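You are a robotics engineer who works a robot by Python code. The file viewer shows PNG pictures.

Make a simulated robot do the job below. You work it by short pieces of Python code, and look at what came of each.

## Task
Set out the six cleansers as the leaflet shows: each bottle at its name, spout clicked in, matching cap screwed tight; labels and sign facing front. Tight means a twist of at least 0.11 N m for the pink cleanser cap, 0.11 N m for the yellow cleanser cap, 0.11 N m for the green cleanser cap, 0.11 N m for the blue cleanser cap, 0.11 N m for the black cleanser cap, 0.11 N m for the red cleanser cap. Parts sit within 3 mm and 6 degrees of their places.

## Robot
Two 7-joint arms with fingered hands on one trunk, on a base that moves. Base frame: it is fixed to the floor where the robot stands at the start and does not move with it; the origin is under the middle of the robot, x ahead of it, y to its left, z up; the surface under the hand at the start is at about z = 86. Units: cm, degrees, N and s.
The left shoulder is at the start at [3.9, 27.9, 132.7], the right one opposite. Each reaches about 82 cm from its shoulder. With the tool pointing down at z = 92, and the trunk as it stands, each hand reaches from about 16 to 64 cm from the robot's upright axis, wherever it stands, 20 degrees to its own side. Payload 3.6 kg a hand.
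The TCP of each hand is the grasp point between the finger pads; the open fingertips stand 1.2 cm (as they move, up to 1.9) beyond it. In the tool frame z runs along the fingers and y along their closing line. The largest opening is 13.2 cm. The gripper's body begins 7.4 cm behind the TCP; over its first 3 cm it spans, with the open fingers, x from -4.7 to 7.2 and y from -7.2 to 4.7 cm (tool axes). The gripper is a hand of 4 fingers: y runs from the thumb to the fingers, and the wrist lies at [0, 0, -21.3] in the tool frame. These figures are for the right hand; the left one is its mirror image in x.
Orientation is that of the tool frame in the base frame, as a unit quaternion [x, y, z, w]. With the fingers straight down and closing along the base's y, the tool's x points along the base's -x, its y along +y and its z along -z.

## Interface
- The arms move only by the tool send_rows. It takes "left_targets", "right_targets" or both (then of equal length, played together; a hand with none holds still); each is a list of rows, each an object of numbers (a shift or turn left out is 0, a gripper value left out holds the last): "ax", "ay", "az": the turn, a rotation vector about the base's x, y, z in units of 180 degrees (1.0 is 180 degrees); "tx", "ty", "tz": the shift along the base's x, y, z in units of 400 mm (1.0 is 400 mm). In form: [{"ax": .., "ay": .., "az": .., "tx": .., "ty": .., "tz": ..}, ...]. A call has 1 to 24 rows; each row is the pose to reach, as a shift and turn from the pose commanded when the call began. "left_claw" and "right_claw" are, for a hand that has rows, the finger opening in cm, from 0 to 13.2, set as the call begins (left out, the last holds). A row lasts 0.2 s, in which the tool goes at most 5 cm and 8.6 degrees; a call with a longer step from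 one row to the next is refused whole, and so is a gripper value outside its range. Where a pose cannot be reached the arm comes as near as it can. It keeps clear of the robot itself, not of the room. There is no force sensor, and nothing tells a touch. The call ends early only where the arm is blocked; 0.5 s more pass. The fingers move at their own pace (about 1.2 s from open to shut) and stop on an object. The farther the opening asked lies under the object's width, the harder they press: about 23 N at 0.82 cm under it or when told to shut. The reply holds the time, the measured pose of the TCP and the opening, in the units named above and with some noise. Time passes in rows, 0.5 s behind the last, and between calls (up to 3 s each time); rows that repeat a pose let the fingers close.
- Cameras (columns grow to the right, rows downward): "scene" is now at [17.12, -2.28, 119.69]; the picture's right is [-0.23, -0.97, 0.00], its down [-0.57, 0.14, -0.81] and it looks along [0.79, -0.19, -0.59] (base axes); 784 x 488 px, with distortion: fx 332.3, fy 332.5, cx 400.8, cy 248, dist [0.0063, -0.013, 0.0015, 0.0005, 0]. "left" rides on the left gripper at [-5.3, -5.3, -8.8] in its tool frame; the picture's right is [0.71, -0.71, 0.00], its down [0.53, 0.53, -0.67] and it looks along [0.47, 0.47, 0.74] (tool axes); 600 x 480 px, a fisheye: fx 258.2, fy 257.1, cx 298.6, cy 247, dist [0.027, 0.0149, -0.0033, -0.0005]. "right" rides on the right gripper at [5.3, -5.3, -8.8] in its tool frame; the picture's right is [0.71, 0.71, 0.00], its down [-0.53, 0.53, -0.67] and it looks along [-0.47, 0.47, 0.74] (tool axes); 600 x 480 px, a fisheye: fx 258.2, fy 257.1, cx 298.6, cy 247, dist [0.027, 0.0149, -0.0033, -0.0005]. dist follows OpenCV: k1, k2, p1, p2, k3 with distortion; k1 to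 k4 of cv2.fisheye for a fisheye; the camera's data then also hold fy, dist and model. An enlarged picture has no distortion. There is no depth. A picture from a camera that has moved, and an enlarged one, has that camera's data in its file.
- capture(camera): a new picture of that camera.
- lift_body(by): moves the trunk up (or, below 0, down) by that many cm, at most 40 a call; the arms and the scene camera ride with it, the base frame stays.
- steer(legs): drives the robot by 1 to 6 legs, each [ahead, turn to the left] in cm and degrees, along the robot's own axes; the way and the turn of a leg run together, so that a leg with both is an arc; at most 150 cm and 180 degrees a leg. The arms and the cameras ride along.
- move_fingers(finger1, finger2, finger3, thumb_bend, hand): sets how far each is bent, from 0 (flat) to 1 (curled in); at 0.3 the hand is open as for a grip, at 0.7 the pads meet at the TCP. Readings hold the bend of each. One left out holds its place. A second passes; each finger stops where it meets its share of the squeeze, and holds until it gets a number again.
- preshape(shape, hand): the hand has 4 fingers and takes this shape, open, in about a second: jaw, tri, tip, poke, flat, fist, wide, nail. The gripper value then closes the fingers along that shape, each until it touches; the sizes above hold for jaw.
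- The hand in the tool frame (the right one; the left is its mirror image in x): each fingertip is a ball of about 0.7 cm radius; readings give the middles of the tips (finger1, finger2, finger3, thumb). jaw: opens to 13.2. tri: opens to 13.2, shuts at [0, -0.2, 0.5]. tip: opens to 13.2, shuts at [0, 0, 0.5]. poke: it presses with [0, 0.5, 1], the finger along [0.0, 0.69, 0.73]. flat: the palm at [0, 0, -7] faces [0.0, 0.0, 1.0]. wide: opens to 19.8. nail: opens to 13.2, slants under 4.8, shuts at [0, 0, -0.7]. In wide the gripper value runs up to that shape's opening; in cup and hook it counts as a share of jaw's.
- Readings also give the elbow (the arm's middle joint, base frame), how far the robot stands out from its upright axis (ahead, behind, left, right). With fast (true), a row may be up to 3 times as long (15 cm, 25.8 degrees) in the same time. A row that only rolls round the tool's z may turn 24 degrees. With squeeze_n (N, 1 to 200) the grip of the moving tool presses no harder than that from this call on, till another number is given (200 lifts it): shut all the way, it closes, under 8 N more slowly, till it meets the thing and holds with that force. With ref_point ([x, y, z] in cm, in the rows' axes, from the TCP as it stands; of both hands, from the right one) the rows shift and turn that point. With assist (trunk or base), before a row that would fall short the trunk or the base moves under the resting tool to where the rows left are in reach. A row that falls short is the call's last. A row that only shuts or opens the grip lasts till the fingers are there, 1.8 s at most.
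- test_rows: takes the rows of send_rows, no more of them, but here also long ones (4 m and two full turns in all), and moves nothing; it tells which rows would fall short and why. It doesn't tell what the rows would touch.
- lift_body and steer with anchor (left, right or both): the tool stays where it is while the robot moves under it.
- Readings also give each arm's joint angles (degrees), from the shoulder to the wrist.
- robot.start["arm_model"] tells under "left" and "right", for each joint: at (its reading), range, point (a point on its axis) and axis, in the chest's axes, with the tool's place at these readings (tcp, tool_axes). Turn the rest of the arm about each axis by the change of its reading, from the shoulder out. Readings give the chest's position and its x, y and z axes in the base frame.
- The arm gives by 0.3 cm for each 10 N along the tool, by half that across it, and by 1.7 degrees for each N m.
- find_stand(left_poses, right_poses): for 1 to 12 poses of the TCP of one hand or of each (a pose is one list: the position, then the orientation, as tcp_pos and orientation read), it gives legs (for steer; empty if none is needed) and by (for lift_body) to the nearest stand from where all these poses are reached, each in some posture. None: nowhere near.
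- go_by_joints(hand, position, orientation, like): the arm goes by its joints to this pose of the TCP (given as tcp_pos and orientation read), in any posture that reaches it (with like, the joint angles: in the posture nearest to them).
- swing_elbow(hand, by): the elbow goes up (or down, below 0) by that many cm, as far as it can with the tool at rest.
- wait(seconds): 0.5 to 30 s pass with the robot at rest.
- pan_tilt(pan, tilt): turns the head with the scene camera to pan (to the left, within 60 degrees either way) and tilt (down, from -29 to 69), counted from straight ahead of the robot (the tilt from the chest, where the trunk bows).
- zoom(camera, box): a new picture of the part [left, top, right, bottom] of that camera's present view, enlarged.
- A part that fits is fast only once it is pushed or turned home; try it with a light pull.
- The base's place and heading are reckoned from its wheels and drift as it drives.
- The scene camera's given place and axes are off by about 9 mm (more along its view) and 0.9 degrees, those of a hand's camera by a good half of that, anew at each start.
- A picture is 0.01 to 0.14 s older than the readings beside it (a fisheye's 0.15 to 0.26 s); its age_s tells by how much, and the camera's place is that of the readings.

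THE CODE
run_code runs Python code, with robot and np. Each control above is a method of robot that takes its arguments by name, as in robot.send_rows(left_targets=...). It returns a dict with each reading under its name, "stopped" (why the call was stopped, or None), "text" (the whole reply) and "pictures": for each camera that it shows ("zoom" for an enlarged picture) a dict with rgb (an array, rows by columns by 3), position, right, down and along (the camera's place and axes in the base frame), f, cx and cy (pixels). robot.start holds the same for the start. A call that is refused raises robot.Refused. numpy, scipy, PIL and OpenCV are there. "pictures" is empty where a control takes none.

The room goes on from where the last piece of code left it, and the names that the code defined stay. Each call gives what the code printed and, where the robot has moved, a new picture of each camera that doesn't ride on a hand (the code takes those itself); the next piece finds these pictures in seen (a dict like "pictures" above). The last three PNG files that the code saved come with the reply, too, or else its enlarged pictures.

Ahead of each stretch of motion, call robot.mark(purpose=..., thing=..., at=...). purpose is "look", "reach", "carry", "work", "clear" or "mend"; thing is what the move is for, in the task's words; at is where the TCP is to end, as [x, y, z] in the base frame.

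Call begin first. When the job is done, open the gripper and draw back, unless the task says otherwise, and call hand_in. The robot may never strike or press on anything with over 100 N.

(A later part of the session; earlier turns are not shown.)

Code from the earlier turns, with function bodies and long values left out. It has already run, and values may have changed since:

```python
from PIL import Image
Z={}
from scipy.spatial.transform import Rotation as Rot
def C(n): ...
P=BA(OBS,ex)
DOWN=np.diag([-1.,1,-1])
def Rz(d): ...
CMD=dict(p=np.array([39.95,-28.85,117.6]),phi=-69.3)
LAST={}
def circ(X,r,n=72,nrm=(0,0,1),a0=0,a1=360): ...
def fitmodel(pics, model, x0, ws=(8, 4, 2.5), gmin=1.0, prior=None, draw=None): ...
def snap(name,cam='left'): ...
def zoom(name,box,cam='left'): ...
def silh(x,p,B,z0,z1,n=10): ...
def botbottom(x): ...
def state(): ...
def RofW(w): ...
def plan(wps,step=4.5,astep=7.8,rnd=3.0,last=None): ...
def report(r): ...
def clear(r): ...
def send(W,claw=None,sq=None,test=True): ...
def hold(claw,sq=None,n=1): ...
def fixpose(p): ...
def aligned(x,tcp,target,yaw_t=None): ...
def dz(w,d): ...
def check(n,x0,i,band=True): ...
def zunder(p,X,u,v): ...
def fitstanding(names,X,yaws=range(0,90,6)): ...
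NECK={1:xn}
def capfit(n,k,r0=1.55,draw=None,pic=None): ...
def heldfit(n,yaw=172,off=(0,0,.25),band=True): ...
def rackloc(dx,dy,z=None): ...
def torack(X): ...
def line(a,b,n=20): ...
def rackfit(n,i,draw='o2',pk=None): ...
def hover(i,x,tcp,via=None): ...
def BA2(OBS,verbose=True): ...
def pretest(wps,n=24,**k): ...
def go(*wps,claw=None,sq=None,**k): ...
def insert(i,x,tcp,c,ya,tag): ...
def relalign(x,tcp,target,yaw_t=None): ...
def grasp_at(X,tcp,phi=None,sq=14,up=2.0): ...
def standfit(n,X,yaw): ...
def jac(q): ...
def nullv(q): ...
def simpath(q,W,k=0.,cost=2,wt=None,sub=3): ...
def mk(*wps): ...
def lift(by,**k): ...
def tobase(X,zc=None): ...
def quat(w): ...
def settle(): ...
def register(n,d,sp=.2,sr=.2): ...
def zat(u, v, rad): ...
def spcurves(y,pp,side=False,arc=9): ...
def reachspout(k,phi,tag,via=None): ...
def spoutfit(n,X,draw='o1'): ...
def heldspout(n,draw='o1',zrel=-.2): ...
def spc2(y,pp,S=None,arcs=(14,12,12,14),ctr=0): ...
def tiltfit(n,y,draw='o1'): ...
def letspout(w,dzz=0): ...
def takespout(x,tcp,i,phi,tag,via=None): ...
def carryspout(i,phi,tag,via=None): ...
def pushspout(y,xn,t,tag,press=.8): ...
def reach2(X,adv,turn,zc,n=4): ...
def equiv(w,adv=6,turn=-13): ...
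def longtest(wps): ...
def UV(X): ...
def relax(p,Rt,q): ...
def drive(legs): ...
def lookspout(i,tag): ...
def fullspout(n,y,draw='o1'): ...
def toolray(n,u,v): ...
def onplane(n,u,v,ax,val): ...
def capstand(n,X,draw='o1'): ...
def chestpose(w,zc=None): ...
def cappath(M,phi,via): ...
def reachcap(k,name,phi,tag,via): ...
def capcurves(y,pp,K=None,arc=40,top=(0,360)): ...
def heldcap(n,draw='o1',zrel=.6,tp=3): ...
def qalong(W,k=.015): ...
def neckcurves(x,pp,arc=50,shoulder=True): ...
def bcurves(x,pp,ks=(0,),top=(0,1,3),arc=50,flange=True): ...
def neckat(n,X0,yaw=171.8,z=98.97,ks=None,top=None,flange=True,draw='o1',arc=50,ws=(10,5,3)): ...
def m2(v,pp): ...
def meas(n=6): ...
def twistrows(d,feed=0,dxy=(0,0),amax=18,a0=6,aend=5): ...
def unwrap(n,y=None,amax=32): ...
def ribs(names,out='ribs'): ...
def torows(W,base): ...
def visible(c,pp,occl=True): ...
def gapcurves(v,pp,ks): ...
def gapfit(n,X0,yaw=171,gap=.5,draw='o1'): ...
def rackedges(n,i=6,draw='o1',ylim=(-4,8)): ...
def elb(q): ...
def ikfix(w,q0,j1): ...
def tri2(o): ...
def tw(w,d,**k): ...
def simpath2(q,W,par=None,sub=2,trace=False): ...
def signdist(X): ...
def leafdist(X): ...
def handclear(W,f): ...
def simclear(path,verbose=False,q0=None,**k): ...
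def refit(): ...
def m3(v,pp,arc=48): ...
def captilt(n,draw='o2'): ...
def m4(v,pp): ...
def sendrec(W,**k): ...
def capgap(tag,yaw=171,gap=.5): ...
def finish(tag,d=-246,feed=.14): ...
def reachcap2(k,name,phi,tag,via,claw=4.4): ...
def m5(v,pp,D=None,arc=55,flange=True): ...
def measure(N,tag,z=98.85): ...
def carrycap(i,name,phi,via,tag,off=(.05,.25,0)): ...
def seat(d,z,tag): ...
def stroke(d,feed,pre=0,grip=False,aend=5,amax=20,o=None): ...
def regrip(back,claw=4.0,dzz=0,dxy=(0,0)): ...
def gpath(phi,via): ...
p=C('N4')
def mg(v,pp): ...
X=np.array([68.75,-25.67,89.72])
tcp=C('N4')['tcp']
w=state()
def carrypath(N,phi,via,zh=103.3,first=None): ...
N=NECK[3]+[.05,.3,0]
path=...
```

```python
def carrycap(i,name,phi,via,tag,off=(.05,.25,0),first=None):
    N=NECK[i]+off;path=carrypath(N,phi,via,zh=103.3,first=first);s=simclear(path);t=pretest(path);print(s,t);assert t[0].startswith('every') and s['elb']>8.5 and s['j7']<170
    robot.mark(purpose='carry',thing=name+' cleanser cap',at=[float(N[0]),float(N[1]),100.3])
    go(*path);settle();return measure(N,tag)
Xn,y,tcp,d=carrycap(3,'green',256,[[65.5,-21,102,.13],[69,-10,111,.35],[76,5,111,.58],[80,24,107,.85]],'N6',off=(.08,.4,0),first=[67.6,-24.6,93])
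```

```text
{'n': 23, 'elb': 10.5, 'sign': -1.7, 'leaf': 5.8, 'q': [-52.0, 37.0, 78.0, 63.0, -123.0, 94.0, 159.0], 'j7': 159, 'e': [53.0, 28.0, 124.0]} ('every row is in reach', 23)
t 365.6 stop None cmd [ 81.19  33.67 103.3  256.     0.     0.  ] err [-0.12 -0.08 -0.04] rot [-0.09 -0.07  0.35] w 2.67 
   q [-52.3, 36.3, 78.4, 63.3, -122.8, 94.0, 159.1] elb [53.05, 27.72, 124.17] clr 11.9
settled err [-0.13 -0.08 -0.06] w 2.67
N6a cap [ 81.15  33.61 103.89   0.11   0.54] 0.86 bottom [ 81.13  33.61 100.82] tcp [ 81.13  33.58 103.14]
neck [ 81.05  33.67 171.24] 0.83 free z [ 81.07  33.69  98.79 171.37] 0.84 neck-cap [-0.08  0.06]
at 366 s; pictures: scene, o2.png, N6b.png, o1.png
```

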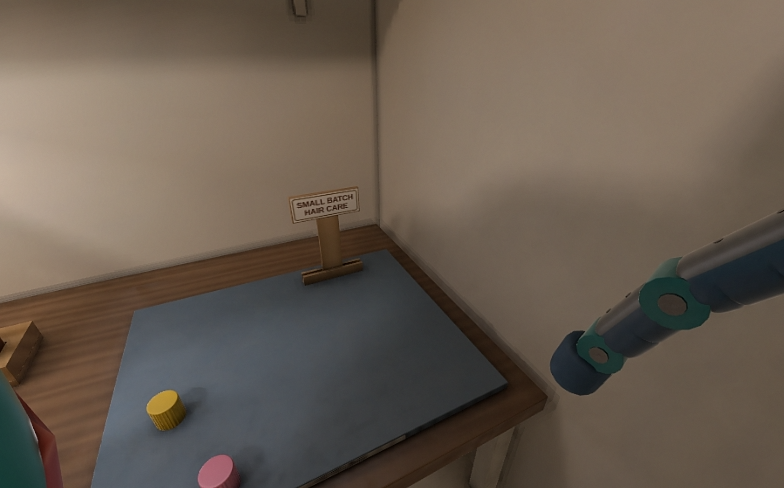

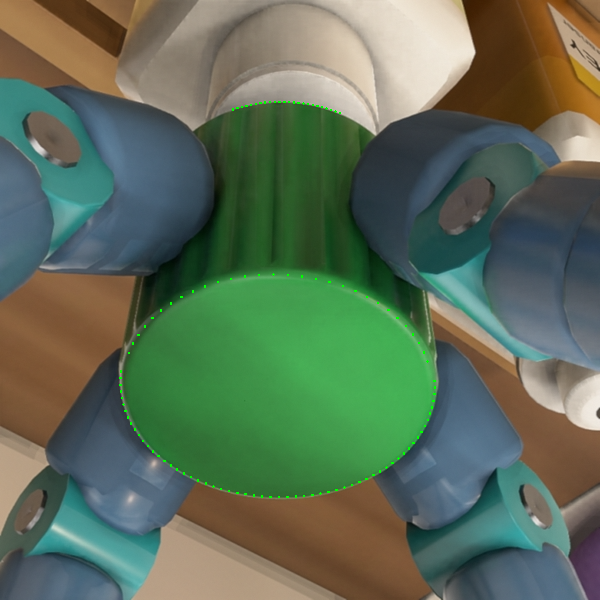

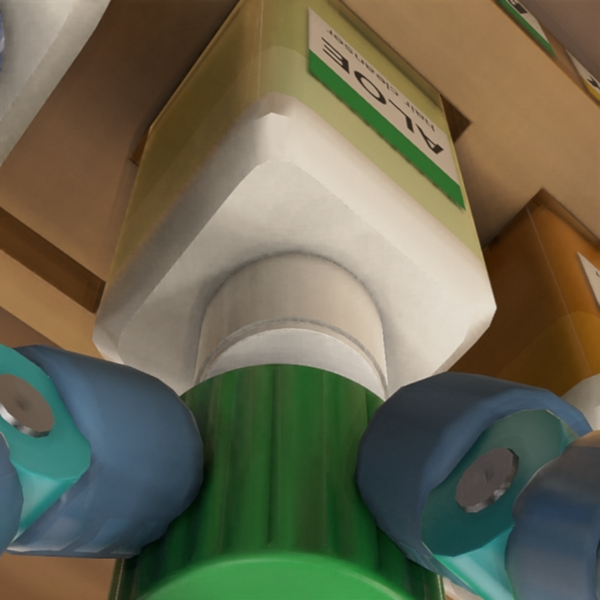

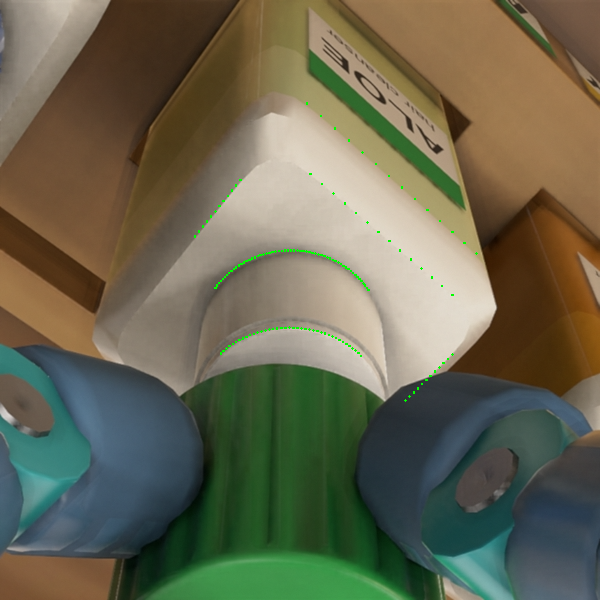

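```python
v,y,tcp=seat(d*.9,100.32,'N7');snap('N8');Image.open('o1.png').save('o1.png')
```

```text
t 367.1 stop None cmd [ 81.12  33.72 100.32 256.     0.     0.  ] err [ 0.1  -0.03 -0.14] rot [-0.18 -0.14  0.19] w 2.67 
   q [-50.3, 36.0, 76.2, 59.9, -124.0, 90.3, 157.6] elb [52.93, 26.87, 123.15] clr 10.1
N7 cap [ 81.33  33.73 101.     0.08   0.46] 0.76 bottom [81.31 33.74 97.92] tcp [ 81.31  33.7  100.24]
N7 gap fit [ 81.27  33.71 169.67   0.78   3.03] 0.79
at 367 s; pictures: scene, o2.png, N8.png, o1.png
```

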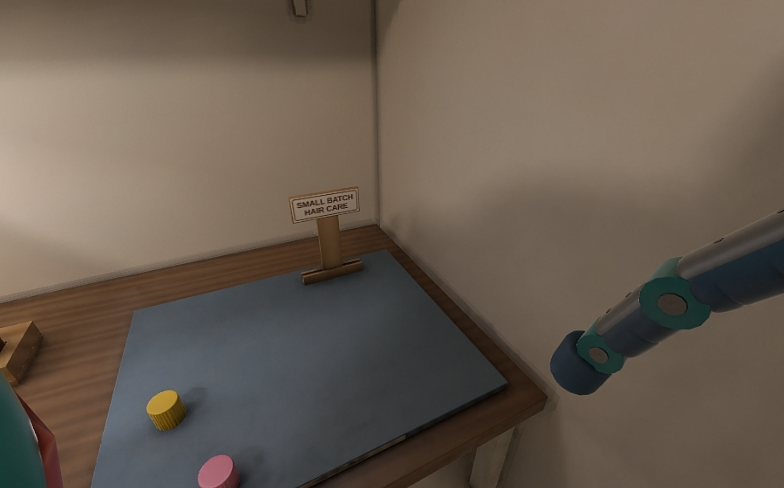

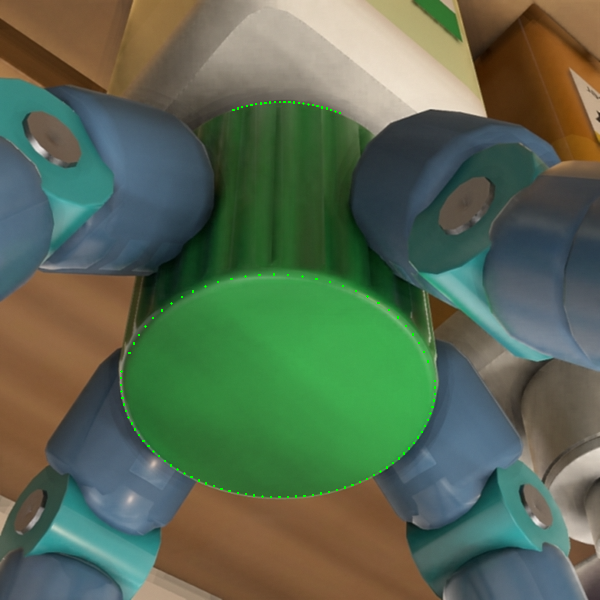

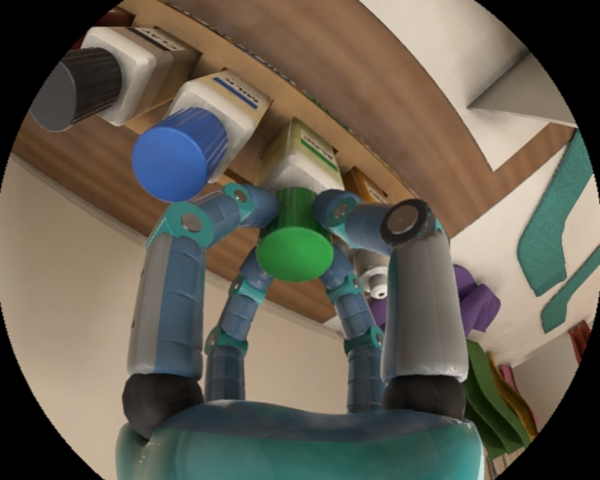

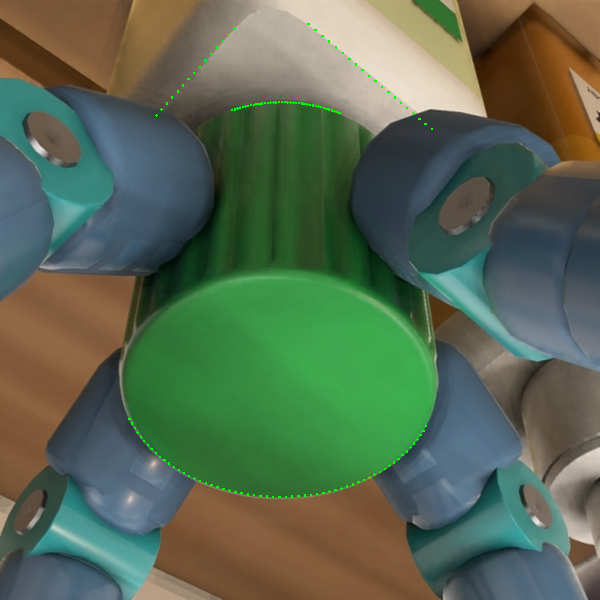

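```python
def stroke(d,feed,pre=0,grip=False,aend=5,amax=20,o=None,dxy=(0,0)):
    W=twistrows(d,feed,amax=amax,aend=aend);W[:,2]-=pre;w=state();W[:,:2]+=np.minimum(1,(np.arange(len(W))+1)/3)[:,None]*np.array(dxy)
    if o is not None:
        o=np.r_[o[:2],0]
        for k in range(len(W)): W[k,:3]+=o-Rz(W[k,3]-w[3]).apply(o)
    if grip: W=np.r_[[w],W]
    return sendrec(W,**(dict(claw=0,sq=12) if grip else {}))
robot.mark(purpose='work',thing='green cleanser cap',at=[81.1,33.7,99.9])
stroke(-322,.28,pre=.14,dxy=(-.05,0));v,y,tcp=capgap('N9',yaw=169.5,gap=.45)
```

```text
t 371.4 stop None cmd [ 81.07  33.72  99.9  -66.     0.     0.  ] err [-0.08  0.1   0.16] rot [-0.09 -0.35  0.18] w 2.7 
   q [-60.3, 39.6, 59.9, 59.9, -105.8, 79.1, -159.7] elb [53.01, 29.11, 127.5] clr 12.3
N9 cap [ 81.09  33.8  100.81  -0.3    0.34] 0.91 bottom [81.07 33.79 97.73] tcp [ 81.09  33.77 100.01]
N9 gap fit [ 81.08  33.8  168.69   0.47   3.1 ] 0.89
at 371 s; pictures: scene, N9.png, o2.png, o1.png
```

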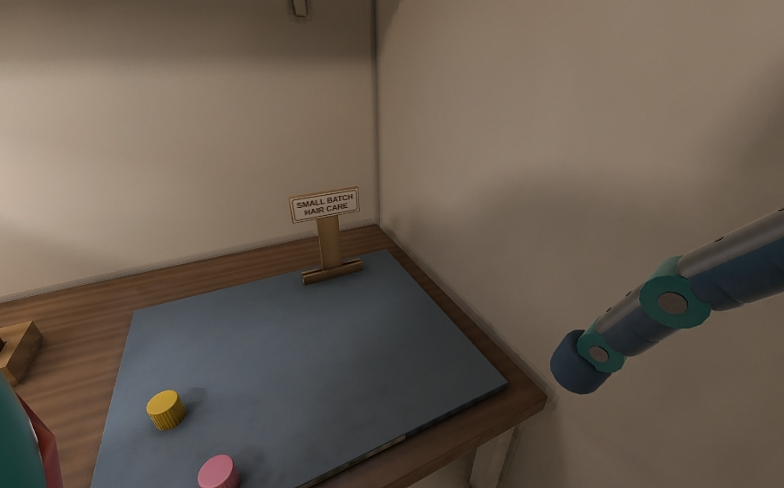

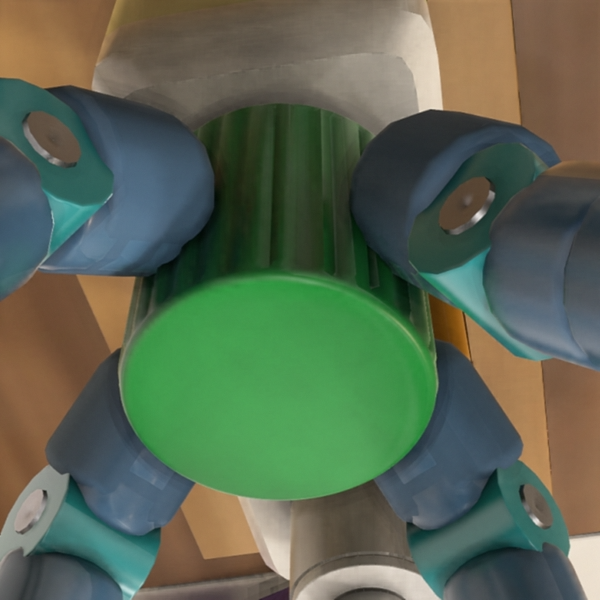

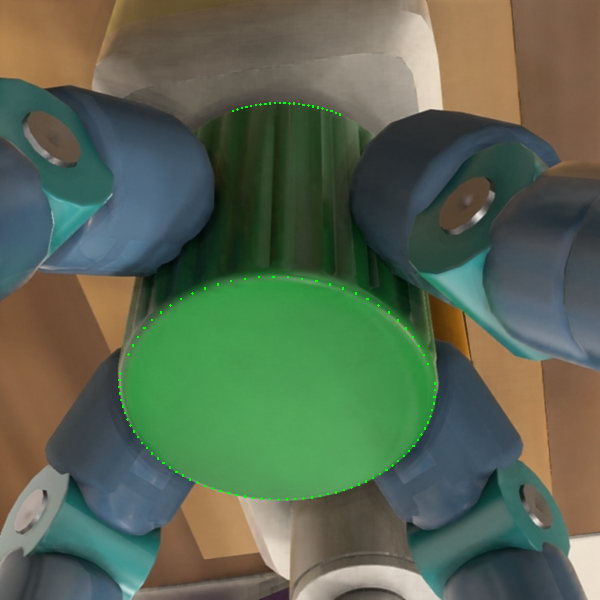

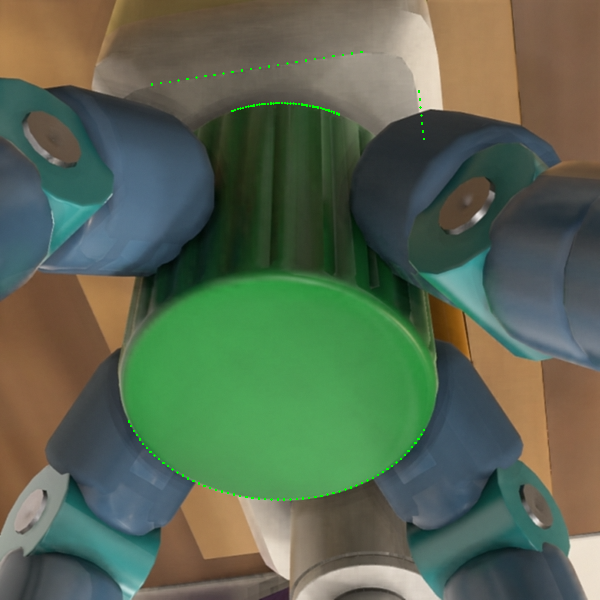

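```python
regrip(256,claw=4.25,dzz=.05,dxy=(0,-.03));v,y,tcp=capgap('N10',yaw=170,gap=.46)
```

```text
predicted elbow clearance 10.2
t 375.5 stop None cmd [ 81.07  33.69  99.95 190.     0.     0.  ] err [-0.09 -0.16 -0.03] rot [-0.14  0.33  0.21] w 4.24 
   q [-43.5, 35.0, 85.8, 59.4, -135.8, 95.6, 86.8] elb [53.5, 25.11, 120.78] clr 8.6
N10 cap [ 81.17  33.6  100.76  -0.12   0.58] 0.91 bottom [81.14 33.59 97.68] tcp [81.07 33.44 99.84]
N10 gap fit [ 81.14  33.6  171.26   0.45   3.08] 0.93
at 375 s; pictures: scene, N10.png, o2.png, o1.png
```

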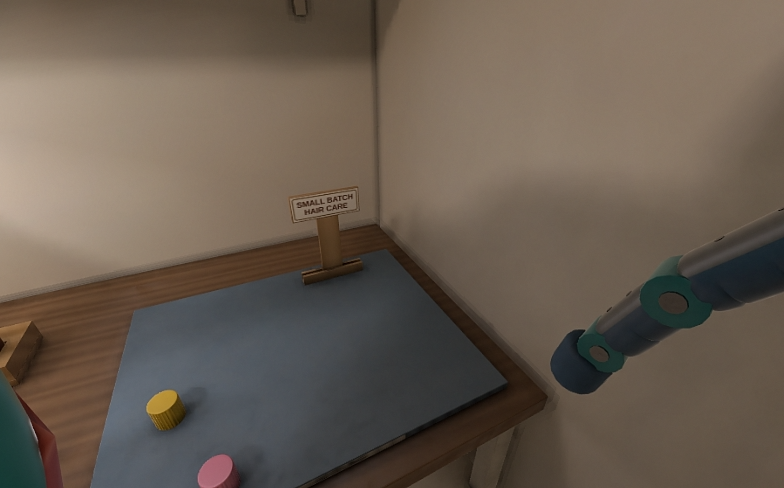

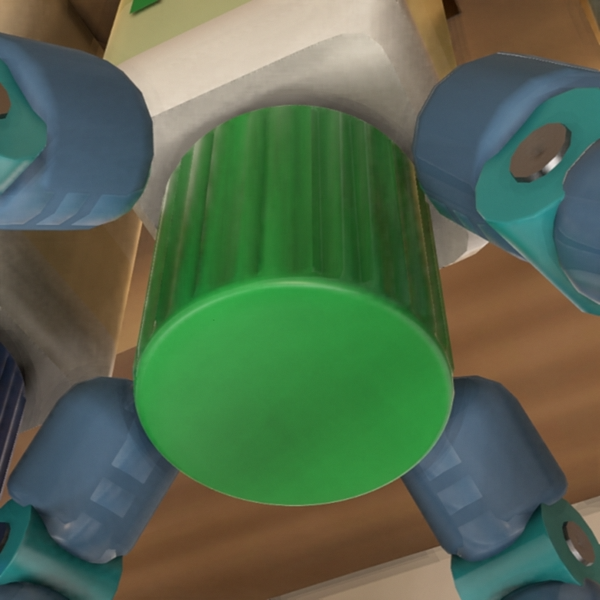

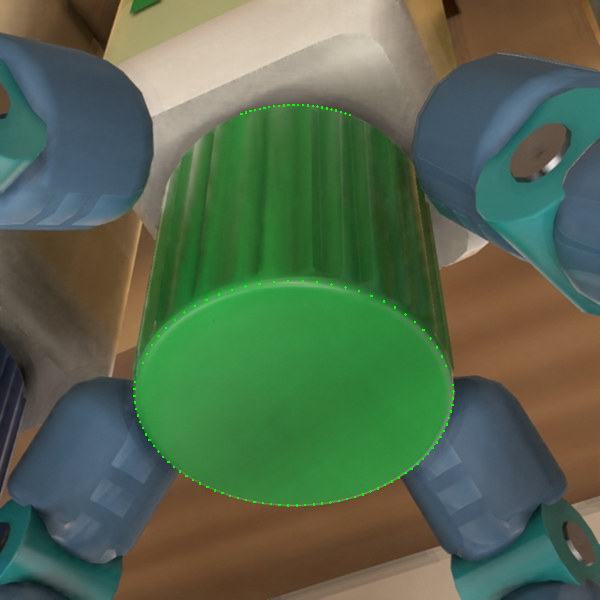

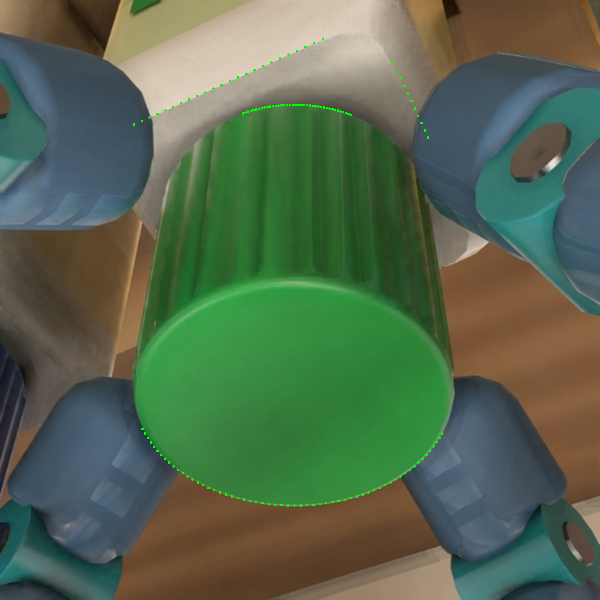

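```python
def finish(tag,d=-246,feed=.14,shift=(0,0)):
    W=twistrows(d,feed,amax=20,aend=5);w=state();n=1 if np.linalg.norm(shift)<.05 else 3
    W=np.r_[[w]*n,W];W[:,:2]+=shift;sendrec(W,claw=0,sq=12)
    zoom(tag+'a',[235,165,365,305]);send(twistrows(-9,0));v,y,tcp=capgap(tag+'b',yaw=168.5,gap=.25)
    ims=[Image.fromarray(np.asarray(Z[tag+k]['rgb']).astype(np.uint8)).crop((150,60,420,330)) for k in 'ab']
    o=Image.new('RGB',(540,1080))
    for j,im in enumerate(ims):
        a=np.asarray(im).astype(float);m=a[80:180,80:190].max(2).mean();o.paste(Image.fromarray(np.clip(a*130/m,0,255).astype(np.uint8)).resize((540,540),Image.BICUBIC),(0,540*j))
    o.save('pair.png');ribs([tag+'a',tag+'b']);return v
v=finish('N11',d=-248,shift=(.05,.11))
```

```text
t 379.7 stop None cmd [ 81.12  33.8   99.81 -58.     0.     0.  ] err [ 0.09  0.01 -0.04] rot [ 0.13 -0.47  0.61] w 2.96 
   q [-60.3, 39.9, 59.6, 59.7, -105.7, 78.8, -151.1] elb [52.98, 29.11, 127.6] clr 12.2
t 380.5 stop None cmd [ 81.12  33.8   99.81 -67.     0.     0.  ] err [ 0.1   0.05 -0.03] rot [ 0.06 -0.32  0.41] w 2.97 
   q [-60.8, 40.3, 58.8, 59.3, -104.5, 78.3, -160.4] elb [53.28, 29.09, 127.75] clr 12.3
N11b cap [ 81.14  33.7  100.78   0.04   0.57] 0.89 bottom [81.11 33.7  97.7 ] tcp [81.26 33.8  99.77]
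N11b gap fit [ 81.17  33.8  168.49   0.28   3.2 ] 0.88
at 380 s; pictures: scene, o1.png, pair.png, ribs.png
```

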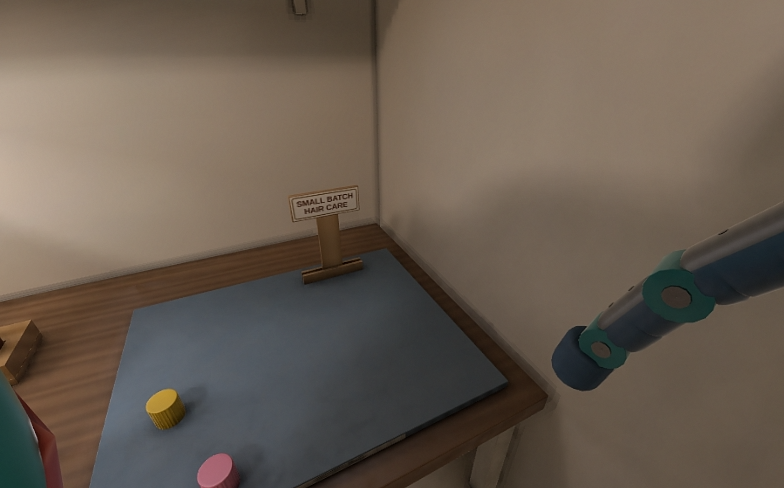

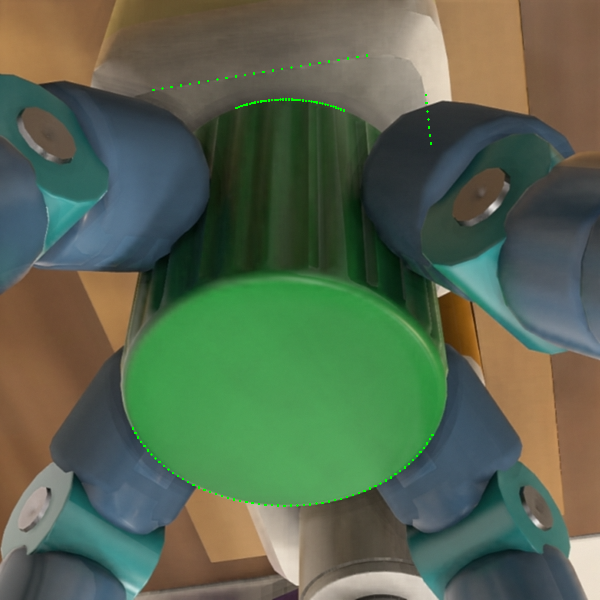

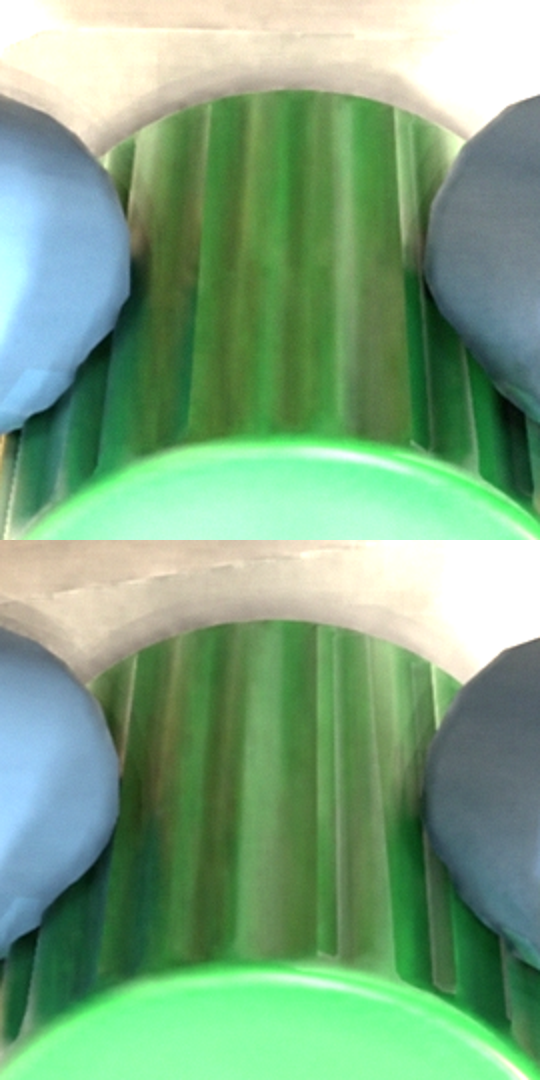

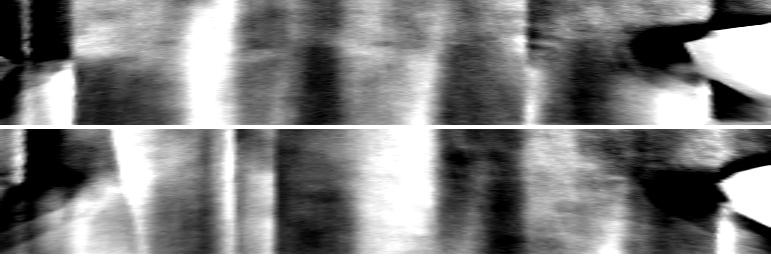

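```python
def lag(n,phi):
    return np.degrees((Rot.from_matrix(Z[n]['Rt'])*(Rz(phi)*Rot.from_matrix(DOWN)).inv()).as_rotvec())[2].round(2)
for n,phi in (('K11',90),('K13',-102),('K18',98),('K20',71),('K21',44),('K23',-37),('K25',-32.5),('L7',-90),('L9a',-81),('L9b',-90),('M5',-79),('M7a',-74),('M7b',-83),('N9',-66),('N11a',-58),('N11b',-67)): print(n,lag(n,phi),end=' | ')
print(LAST['r']['left_fingertips'],LAST['r']['left_bend'])
```

```text
K11 -0.06 | K13 -0.07 | K18 -0.14 | K20 0.35 | K21 0.02 | K23 1.0 | K25 0.18 | L7 0.49 | L9a 0.78 | L9b 1.0 | M5 0.17 | M7a 0.89 | M7b 0.72 | N9 0.1 | N11a 0.62 | N11b 0.53 | [[-2.05, -0.02, 0.46], [-0.03, 1.94, 0.42], [1.88, -0.02, 0.51], [-0.02, -2.08, 0.36]] [0.62, 0.63, 0.63, 0.6]
at 380 s; pictures: none, as the robot has not moved
```

```python
W=twistrows(-8,0);w=state();send(np.r_[[w],W],claw=0,sq=17);v,y,tcp=capgap('N12',yaw=168.5,gap=.25);print(lag('N12',CMD['phi']));ribs(['N11a','N11b','N12'])
```

```text
t 381.7 stop None cmd [ 81.12  33.8   99.81 -75.     0.     0.  ] err [ 0.21  0.15 -0.25] rot [-0.12 -0.34  0.85] w 2.9 
   q [-61.2, 40.7, 58.1, 59.0, -103.6, 77.8, -168.0] elb [53.21, 29.34, 127.85] clr 12.3
N12 cap [ 81.13  33.81 100.68  -0.     0.44] 0.85 bottom [81.11 33.81 97.6 ] tcp [81.33 33.87 99.67]
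N12 gap fit [ 81.16  33.85 169.11   0.26   3.12] 0.87
0.86
at 382 s; pictures: scene, o2.png, o1.png, ribs.png
```

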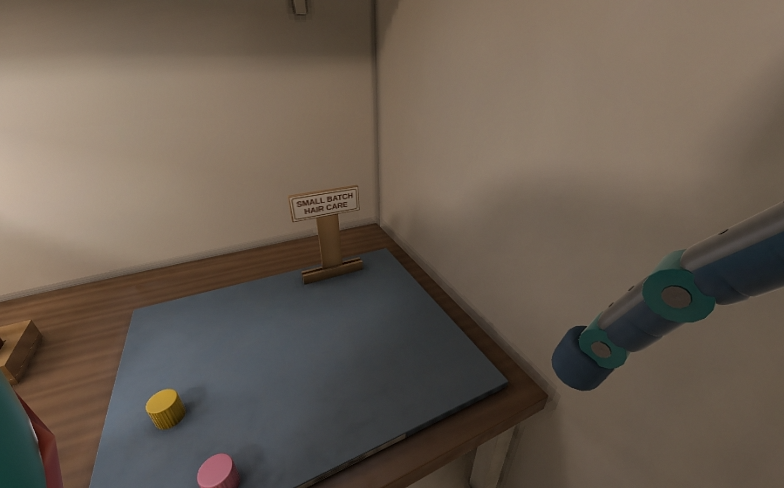

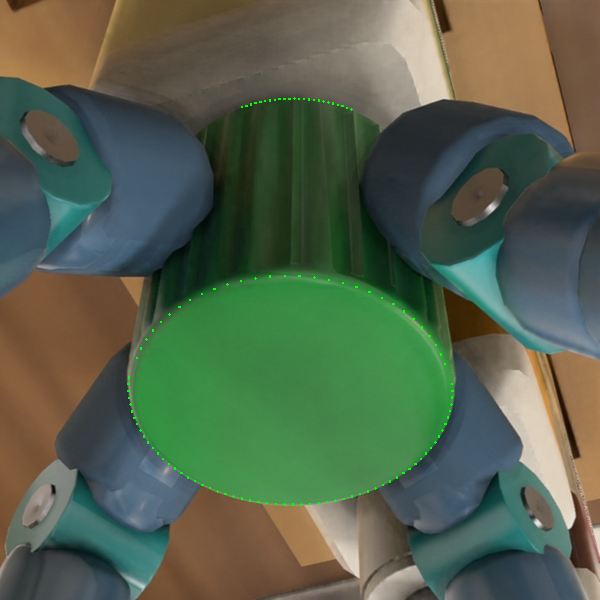

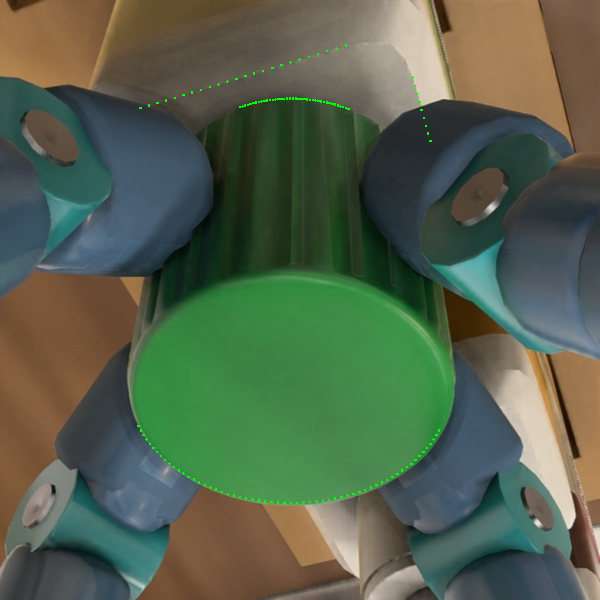

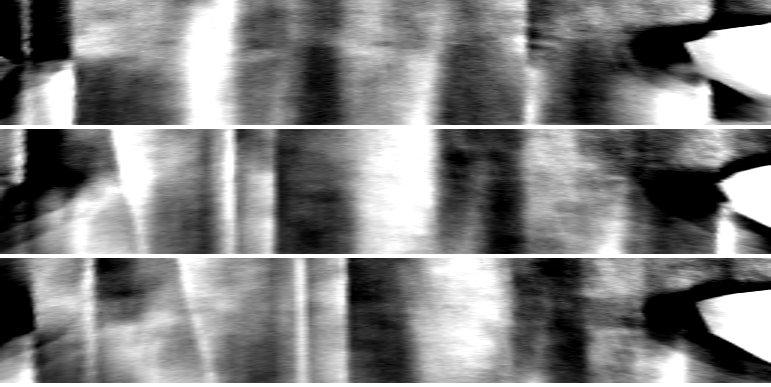

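```python
M=P['yellow']; print(M,P['pink'])
for phi in (40,70):
  for via in ([[79,18,110,.25],[72,2,113,.55],[62,-6,107,.78]],[[79,18,111,.25],[72,2,116,.52],[60,-7,112,.75]],[[79,18,109,.25],[73,2,110,.55],[63,-6,103,.8]]):
    path=cappath(M,phi,via);print(phi,simclear(path+[[M[0],M[1],89.5,phi]]),pretest(path+[[M[0],M[1],89.5,phi]]))
```

```text
[55.8  -5.89 90.28] [44.07 -9.62 90.27]
40 {'n': 19, 'elb': 8.1, 'sign': 18.9, 'leaf': 8.6, 'q': [-40.0, 35.0, 6.0, 125.0, -146.0, 84.0, 36.0], 'j7': 167, 'e': [52.0, 22.0, 116.0]} ('every row is in reach', 19)
40 {'n': 20, 'elb': 7.0, 'sign': 19.7, 'leaf': 9.3, 'q': [-41.0, 40.0, 2.0, 125.0, -144.0, 80.0, 42.0], 'j7': 167, 'e': [55.0, 22.0, 118.0]} ('every row is in reach', 20)
40 {'n': 19, 'elb': 8.8, 'sign': 17.8, 'leaf': 8.5, 'q': [-40.0, 31.0, 8.0, 125.0, -147.0, 86.0, 33.0], 'j7': 167, 'e': [51.0, 22.0, 115.0]} ('every row is in reach', 19)
70 {'n': 22, 'elb': 8.2, 'sign': 20.9, 'leaf': 8.5, 'q': [-40.0, 34.0, 6.0, 125.0, -146.0, 84.0, 66.0], 'j7': 167, 'e': [52.0, 22.0, 116.0]} ('every row is in reach', 22)
70 {'n': 22, 'elb': 7.2, 'sign': 21.7, 'leaf': 9.2, 'q': [-41.0, 39.0, 3.0, 125.0, -144.0, 81.0, 71.0], 'j7': 167, 'e': [54.0, 22.0, 118.0]} ('every row is in reach', 22)
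70 {'n': 22, 'elb': 8.8, 'sign': 19.6, 'leaf': 8.4, 'q': [-40.0, 30.0, 8.0, 125.0, -148.0, 86.0, 62.0], 'j7': 167, 'e': [51.0, 22.0, 115.0]} ('every row is in reach', 22)
at 382 s; pictures: scene
```

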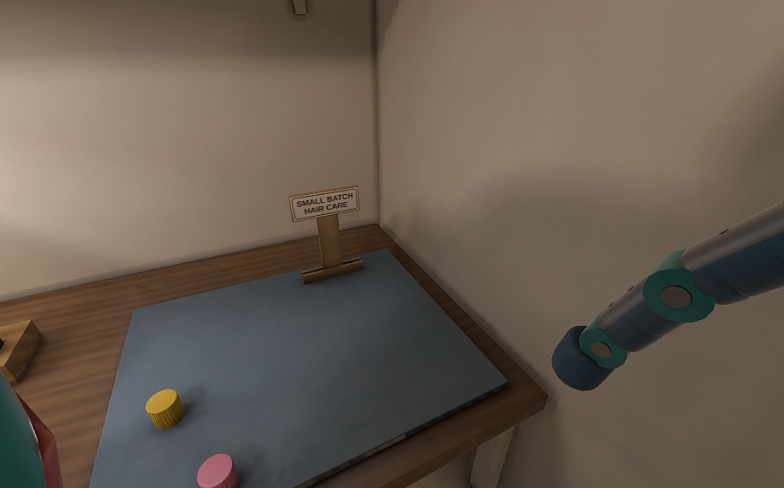

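```python
import contextlib,copy
@contextlib.contextmanager
def fake(stand=None,w=None,q=None):
    sl=LAST['r'];sc=dict(CMD);r=dict(sl)
    if stand is not None:
        x0,y0,h0=sl['robot x, y, heading'];o=np.array(sl['chest position']);r['robot x, y, heading']=list(stand);r['chest position']=list(Rz(stand[2]-h0).apply(o-[x0,y0,0])+[stand[0],stand[1],0])
    if q is not None: r['left_joint angles']=list(q)
    LAST['r']=r
    if w is not None: CMD.update(p=np.array(w[:3],float),phi=float(w[3]),tilt=np.zeros(2))
    try: yield
    finally: LAST['r']=sl;CMD.update(sc)
A_=(8.25,5.9,-69.7)
with fake(A_):
    for nm,X,q in (('p3',[81.1,33.7,106],[-50,40,60,70,-115,85,-100]),('p2',[82.1,40,99.8],[-50,40,60,70,-115,85,0]),('p1',[83,46.2,99.8],[-50,40,60,60,-115,85,0]),('yellow',[55.8,-5.9,89.7],[-10,50,-10,110,-130,85,0]),('pink',[44.1,-9.6,89.7],[0,50,-20,120,-130,85,0])):
        for j1 in ((-58,-50,-40,-30) if nm[0]=='p' and nm!='pink' else (-20,-10,0,10,20)):
            q,e=ikfix(np.r_[X,60,0,0],np.array(q,float),j1);print(nm,q.round(),round(e,2),elb(q)[0].round(1),round(elb(q)[1],1))
```

```text
p3 [-58.  62.  47.  75. -96.  80. -12.] 0.0 [ 53.3  39.9 132.5] 17.6
p3 [ -50.   57.   53.   75. -107.   89.  -13.] 0.0 [ 52.7  39.3 128.6] 15.6
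p3 [ -40.   51.   61.   76. -120.   99.  -18.] 0.0 [ 52.6  37.4 124.1] 13.0
p3 [ -30.   47.   69.   76. -134.  108.  -24.] 0.0 [ 53.   34.4 120.4] 10.5
p2 [-58.  73.  19.  54. -69.  60. -30.] 0.0 [ 56.5  37.4 134.5] 15.4
p2 [-50.  62.  37.  55. -94.  73. -28.] 0.0 [ 54.5  38.2 129.6] 13.2
p2 [ -40.   54.   54.   55. -116.   85.  -31.] 0.0 [ 53.5  36.9 124.8] 10.7
p2 [ -30.   49.   68.   56. -136.   94.  -37.] 0.0 [ 53.7  34.3 121.1] 8.7
p1 [-58.  78.  -0.  43. -45.  55. -47.] 0.87 [ 57.7  36.3 135.4] 15.6
p1 [-50.  76.  -0.  34. -50.  61. -49.] 0.31 [ 58.2  35.4 133. ] 15.2
p1 [-40.  66.  37.  28. -95.  75. -48.] 0.0 [ 57.4  35.  128.6] 13.2
p1 [ -30.   60.   69.   29. -134.   85.  -52.] 0.0 [ 57.3  33.6 125.7] 11.6
yellow [ -20.   30.    0.  118. -151.   88.   48.] 2.62 [ 46.8  27.1 110.5] 10.4
yellow [ -10.   19.    6.  112. -159.  103.   38.] 0.0 [ 44.1  20.3 107.2] 12.9
yellow [   0.  -10.   33.  112. -189.  106.    3.] 0.0 [ 32.3  10.2 105.6] 18.0
yellow [  10.  -21.   49.  113. -201.  103.  -11.] 0.0 [ 28.9   4.3 107.3] 18.6
yellow [  20.  -26.   63.  113. -209.   98.  -21.] 0.0 [ 27.5  -0.  109.4] 18.6
pink [ -20.  -11.    0.  123. -190.   97.   28.] 2.14 [ 26.9  18.6 106.7] 26.2
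pink [ -10.  -18.   10.  118. -196.  104.   19.] 0.0 [ 25.8  12.4 106.7] 27.2
pink [   0.  -38.   32.  118. -212.   95.   -2.] 0.0 [ 19.2   5.2 111.1] 27.6
pink [  10.  -45.   47.  119. -217.   89.  -10.] 0.0 [ 17.6   1.8 113.7] 27.6
pink [  20.  -49.   60.  119. -219.   85.  -15.] 0.0 [ 16.9  -0.6 115.6] 27.6
at 382 s; pictures: none, as the robot has not moved
```

```python
with fake(A_,[81.1,33.7,106,-70],[-52,58,52,75,-104,87,-143]):
  for k,vias in (('yellow',([[78,16,110,.3],[71,2,113,.58],[61,-6,107,.8]],[[78,16,108,.3],[72,2,107,.58],[63,-6,101,.8]],[[78,16,111,.3],[70,0,116,.58],[58,-8,112,.8]])),('pink',([[78,16,110,.25],[70,0,113,.5],[55,-10,108,.75]],[[78,16,108,.25],[71,0,107,.5],[58,-10,101,.75]],[[78,16,111,.25],[70,-2,116,.5],[53,-13,113,.75]]))):
    M=P[k]
    for via in vias:
        path=cappath(M,60,via);print(k,simclear(path+[[M[0],M[1],89.5,60]]))
```

```text
yellow {'n': 20, 'elb': 4.7, 'sign': 21.1, 'leaf': 7.8, 'q': [-4.0, 56.0, -25.0, 112.0, -133.0, 80.0, 71.0], 'j7': 141, 'e': [59.0, 22.0, 118.0]}
yellow {'n': 20, 'elb': 5.3, 'sign': 19.4, 'leaf': 7.0, 'q': [-7.0, 50.0, -19.0, 112.0, -137.0, 85.0, 66.0], 'j7': 141, 'e': [57.0, 23.0, 116.0]}
yellow {'n': 21, 'elb': 5.0, 'sign': 21.8, 'leaf': 8.5, 'q': [-0.0, 61.0, -33.0, 112.0, -130.0, 75.0, 76.0], 'j7': 141, 'e': [61.0, 21.0, 120.0]}
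pink {'n': 20, 'elb': 4.9, 'sign': 19.9, 'leaf': 7.8, 'q': [7.0, 46.0, -42.0, 118.0, -143.0, 88.0, 90.0], 'j7': 141, 'e': [57.0, 16.0, 114.0]}
pink {'n': 20, 'elb': 5.4, 'sign': 16.0, 'leaf': 7.0, 'q': [2.0, 41.0, -36.0, 118.0, -146.0, 92.0, 85.0], 'j7': 141, 'e': [55.0, 17.0, 112.0]}
pink {'n': 22, 'elb': 4.7, 'sign': 21.4, 'leaf': 8.8, 'q': [11.0, 50.0, -48.0, 119.0, -140.0, 85.0, 95.0], 'j7': 141, 'e': [59.0, 15.0, 116.0]}
at 382 s; pictures: none, as the robot has not moved
```

```python
print({k:np.round(v,1) for k,v in P.items() if 'leaf' in k or 'card' in k})
for nm,X,q in (('p2',[82.1,40.1,99.8],[-54,40,68,45,-115,85,0]),('p2',[82.1,40.1,105.5],[-54,40,68,45,-115,85,0]),('p1',[83,46.2,99.8],[-54,45,68,25,-115,85,0])):
    for j1 in (-62,-54,-46,-40):
        q,e=ikfix(np.r_[X,100,0,0],np.array(q,float),j1);print(nm,q.round(),round(e,2),elb(q)[0].round(1),round(elb(q)[1],1))
print(pretest([[82.1,40.1,105.5,-50],[82.1,40.1,99.6,-50]]),pretest([[83,46.2,105.5,-50],[83,46.2,99.6,-50]]))
M=P['pink']
for via in ([[79,18,110,.25],[72,2,113,.5],[56,-10,107,.75]],[[79,18,109,.25],[72,2,110,.5],[56,-8,102,.75]],[[79,18,111,.25],[70,-2,115,.5],[54,-16,112,.75]]):
    path=cappath(M,60,via);print(simclear(path+[[M[0],M[1],89.5,60]]),pretest(path+[[M[0],M[1],89.5,60]]))
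```

```text
{'leafback': array([65.4, 11.1, 86.1]), 'leafTR': array([ 61.6,  11.8, 112.4])}
p2 [-62.  54.  35.  31. -75.  69. -13.] 0.0 [ 58.3  26.7 130.7] 14.6
p2 [ -54.   48.   66.   31. -109.   79.  -14.] 0.0 [ 57.5  26.3 127.5] 12.8
p2 [ -46.   46.   90.   31. -136.   86.  -18.] 0.0 [ 57.8  24.8 125.2] 11.6
p2 [ -40.   47.  107.   31. -156.   89.  -23.] 0.0 [ 58.7  23.3 124.1] 10.9
p2 [ -62.   47.   68.   42. -105.   85.   -8.] 0.0 [ 55.7  28.6 130.3] 16.6
p2 [ -54.   45.   85.   42. -125.   92.  -11.] 0.0 [ 56.1  27.3 127.4] 14.8
p2 [ -46.   45.  101.   42. -145.   98.  -17.] 0.0 [ 57.2  25.4 125.2] 13.2
p2 [ -40.   47.  114.   42. -161.  101.  -23.] 0.0 [ 58.4  23.6 124.1] 12.2
p1 [-62.  60.  -0.  19. -35.  61. -27.] 1.56 [ 59.5  25.7 131. ] 14.6
p1 [-54.  63. -52.  11.  15.  64. -35.] 1.46 [ 60.1  24.5 129.1] 14.0
p1 [-46.  59.   0.  -5. -44.  70. -35.] 1.6 [ 61.4  21.3 126. ] 12.5
p1 [-40.  60.   0. -14. -47.  72. -38.] 1.84 [ 62.3  19.2 124.6] 11.8
('every row is in reach', 6) ('left hand would fall short: row 3, 4, 5, 6, 7 (row 3: joint 7 at its end (1 is at the shoulder); short by 0.8 cm and 1.0 degrees; no clear posture reaches the last pose from here; it does with the base -20.0 cm ahead and 0.0 to the left; it does with the tool turned by [19.0, -23.0, 0.0] degrees about the base axes; with assist ', 7)
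{'n': 21, 'elb': 6.9, 'sign': 19.0, 'leaf': 8.6, 'q': [-29.0, 39.0, -22.0, 133.0, -158.0, 89.0, 84.0], 'j7': 167, 'e': [55.0, 17.0, 114.0]} ('left hand would fall short: row 15, 16, 17, 18, 19, 20, 21 (row 15: joint 1, 4 at its end (1 is at the shoulder); short by 1.9 cm and 3.0 degrees; another posture of the arm reaches the last pose; with assist the robot looks for a place from which the rows are in reach)', 21)
{'n': 21, 'elb': 8.7, 'sign': 18.3, 'leaf': 7.6, 'q': [-31.0, 32.0, -17.0, 133.0, -161.0, 92.0, 76.0], 'j7': 167, 'e': [51.0, 18.0, 113.0]} ('left hand would fall short: row 16, 17, 18 (row 16: joint 4 at its end (1 is at the shoulder); short by 3.4 cm and 7.0 degrees; another posture of the arm reaches the last pose; with assist the robot looks for a place from which the rows are in reach)', 21)
{'n': 23, 'elb': 4.7, 'sign': 18.9, 'leaf': 8.8, 'q': [-22.0, 51.0, -32.0, 133.0, -154.0, 83.0, 97.0], 'j7': 167, 'e': [60.0, 14.0, 117.0]} ('left hand would fall short: row 17, 18, 19, 20, 21, 22, 23 (row 17: joint 1, 4 at its end (1 is at the shoulder); short by 3.8 cm and 5.0 degrees; another posture of the arm reaches the last pose; with assist the robot looks for a place from which the rows are in reach)', 23)
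at 382 s; pictures: scene
```

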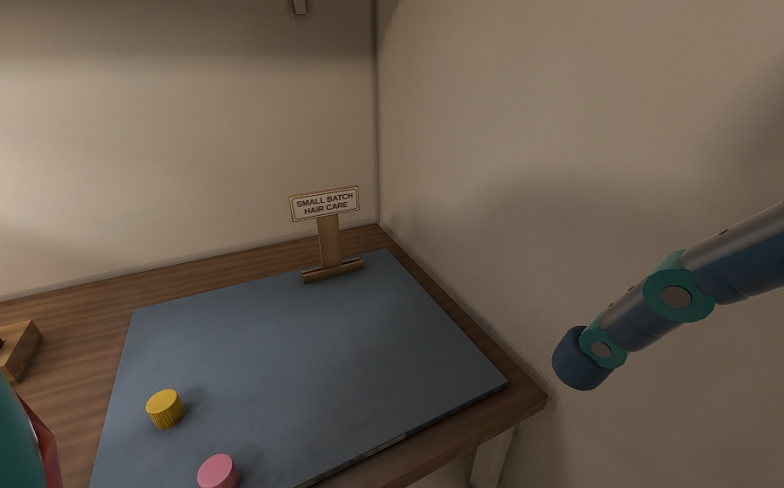

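```python
x0,y0,h0=LAST['r']['robot x, y, heading'];print(x0,y0,h0)
def standof(b,t):
    h=np.radians(h0+t/2);return (x0+b*np.cos(h),y0+b*np.sin(h),h0+t)
for b_,t_ in ((0,0),(-4,0),(-6,0),(0,6),(-3,4),(-4,6),(-6,13)):
    with fake(standof(b_,t_)):
        o=[]
        for nm,X,q,j1 in (('p1',[83,46.2,99.8],[-54,45,68,35,-115,85,0],-50),('p1',[83,46.2,99.8],[-54,45,68,35,-115,85,0],-42),('sign',[72.2,-35.2,103.3],[10,55,0,70,-125,90,0],8),('slot',[85.6,29.9,103],[-54,45,68,55,-115,85,0],-52)):
            q,e=ikfix(np.r_[X,60,0,0],np.array(q,float),j1);o.append(f"{nm} {q.round()[:6]} e{e:.1f} c{elb(q)[1]:.0f}")
        print(b_,t_,' | '.join(o))
```

```text
10.46 0.36 -82.7
0 0 p1 [ -50.   54.   88.   11. -130.   73.] e1.5 c14 | p1 [-42.  60.   0. -11. -46.  71.] e1.8 c12 | sign [   8.   60.    0.   90. -121.   89.] e3.1 c16 | slot [ -52.   46.   68.   56. -116.   89.] e0.0 c13
-4 0 p1 [ -50.   57.   64.   11. -108.   74.] e0.6 c14 | p1 [ -42.   58.  134.   11. -181.   79.] e0.6 c14 | sign [   8.   59.    0.   90. -122.   83.] e5.1 c13 | slot [ -52.   47.   64.   62. -114.   88.] e0.0 c13
-6 0 p1 [-50.  58.  50.  11. -93.  74.] e0.2 c14 | p1 [ -42.   58.  117.   11. -165.   80.] e0.2 c14 | sign [   8.   58.    0.   90. -123.   80.] e6.0 c11 | slot [ -52.   47.   62.   64. -112.   88.] e0.0 c13
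0 6 p1 [-50.  65.  -0.  12. -44.  67.] e0.9 c14 | p1 [ -42.   59.   90.   11. -140.   76.] e0.9 c14 | sign [   8.   54.    0.   96. -126.   84.] e5.9 c10 | slot [ -52.   53.   56.   60. -107.   84.] e0.0 c15
-3 4 p1 [-50.  65.  -1.  11. -43.  69.] e0.5 c14 | p1 [ -42.   59.   92.   11. -142.   78.] e0.5 c14 | sign [   8.   56.    0.   94. -125.   81.] e6.4 c10 | slot [ -52.   52.   57.   63. -108.   85.] e0.0 c14
-4 6 p1 [-50.  67.  -0.  17. -45.  68.] e0.1 c15 | p1 [ -42.   62.   61.   11. -112.   77.] e0.1 c14 | sign [   8.   53.    0.   95. -128.   78.] e7.8 c7 | slot [ -52.   56.   51.   64. -104.   83.] e0.0 c15
-6 13 p1 [-50.  71.  15.  36. -67.  66.] e0.0 c15 | p1 [ -42.   61.   46.   36. -104.   78.] e0.0 c13 | sign [   8.   42.    0.   99. -139.   71.] e11.7 c4 | slot [-52.  75.  27.  64. -84.  69.] e0.0 c19
at 382 s; pictures: none, as the robot has not moved
```

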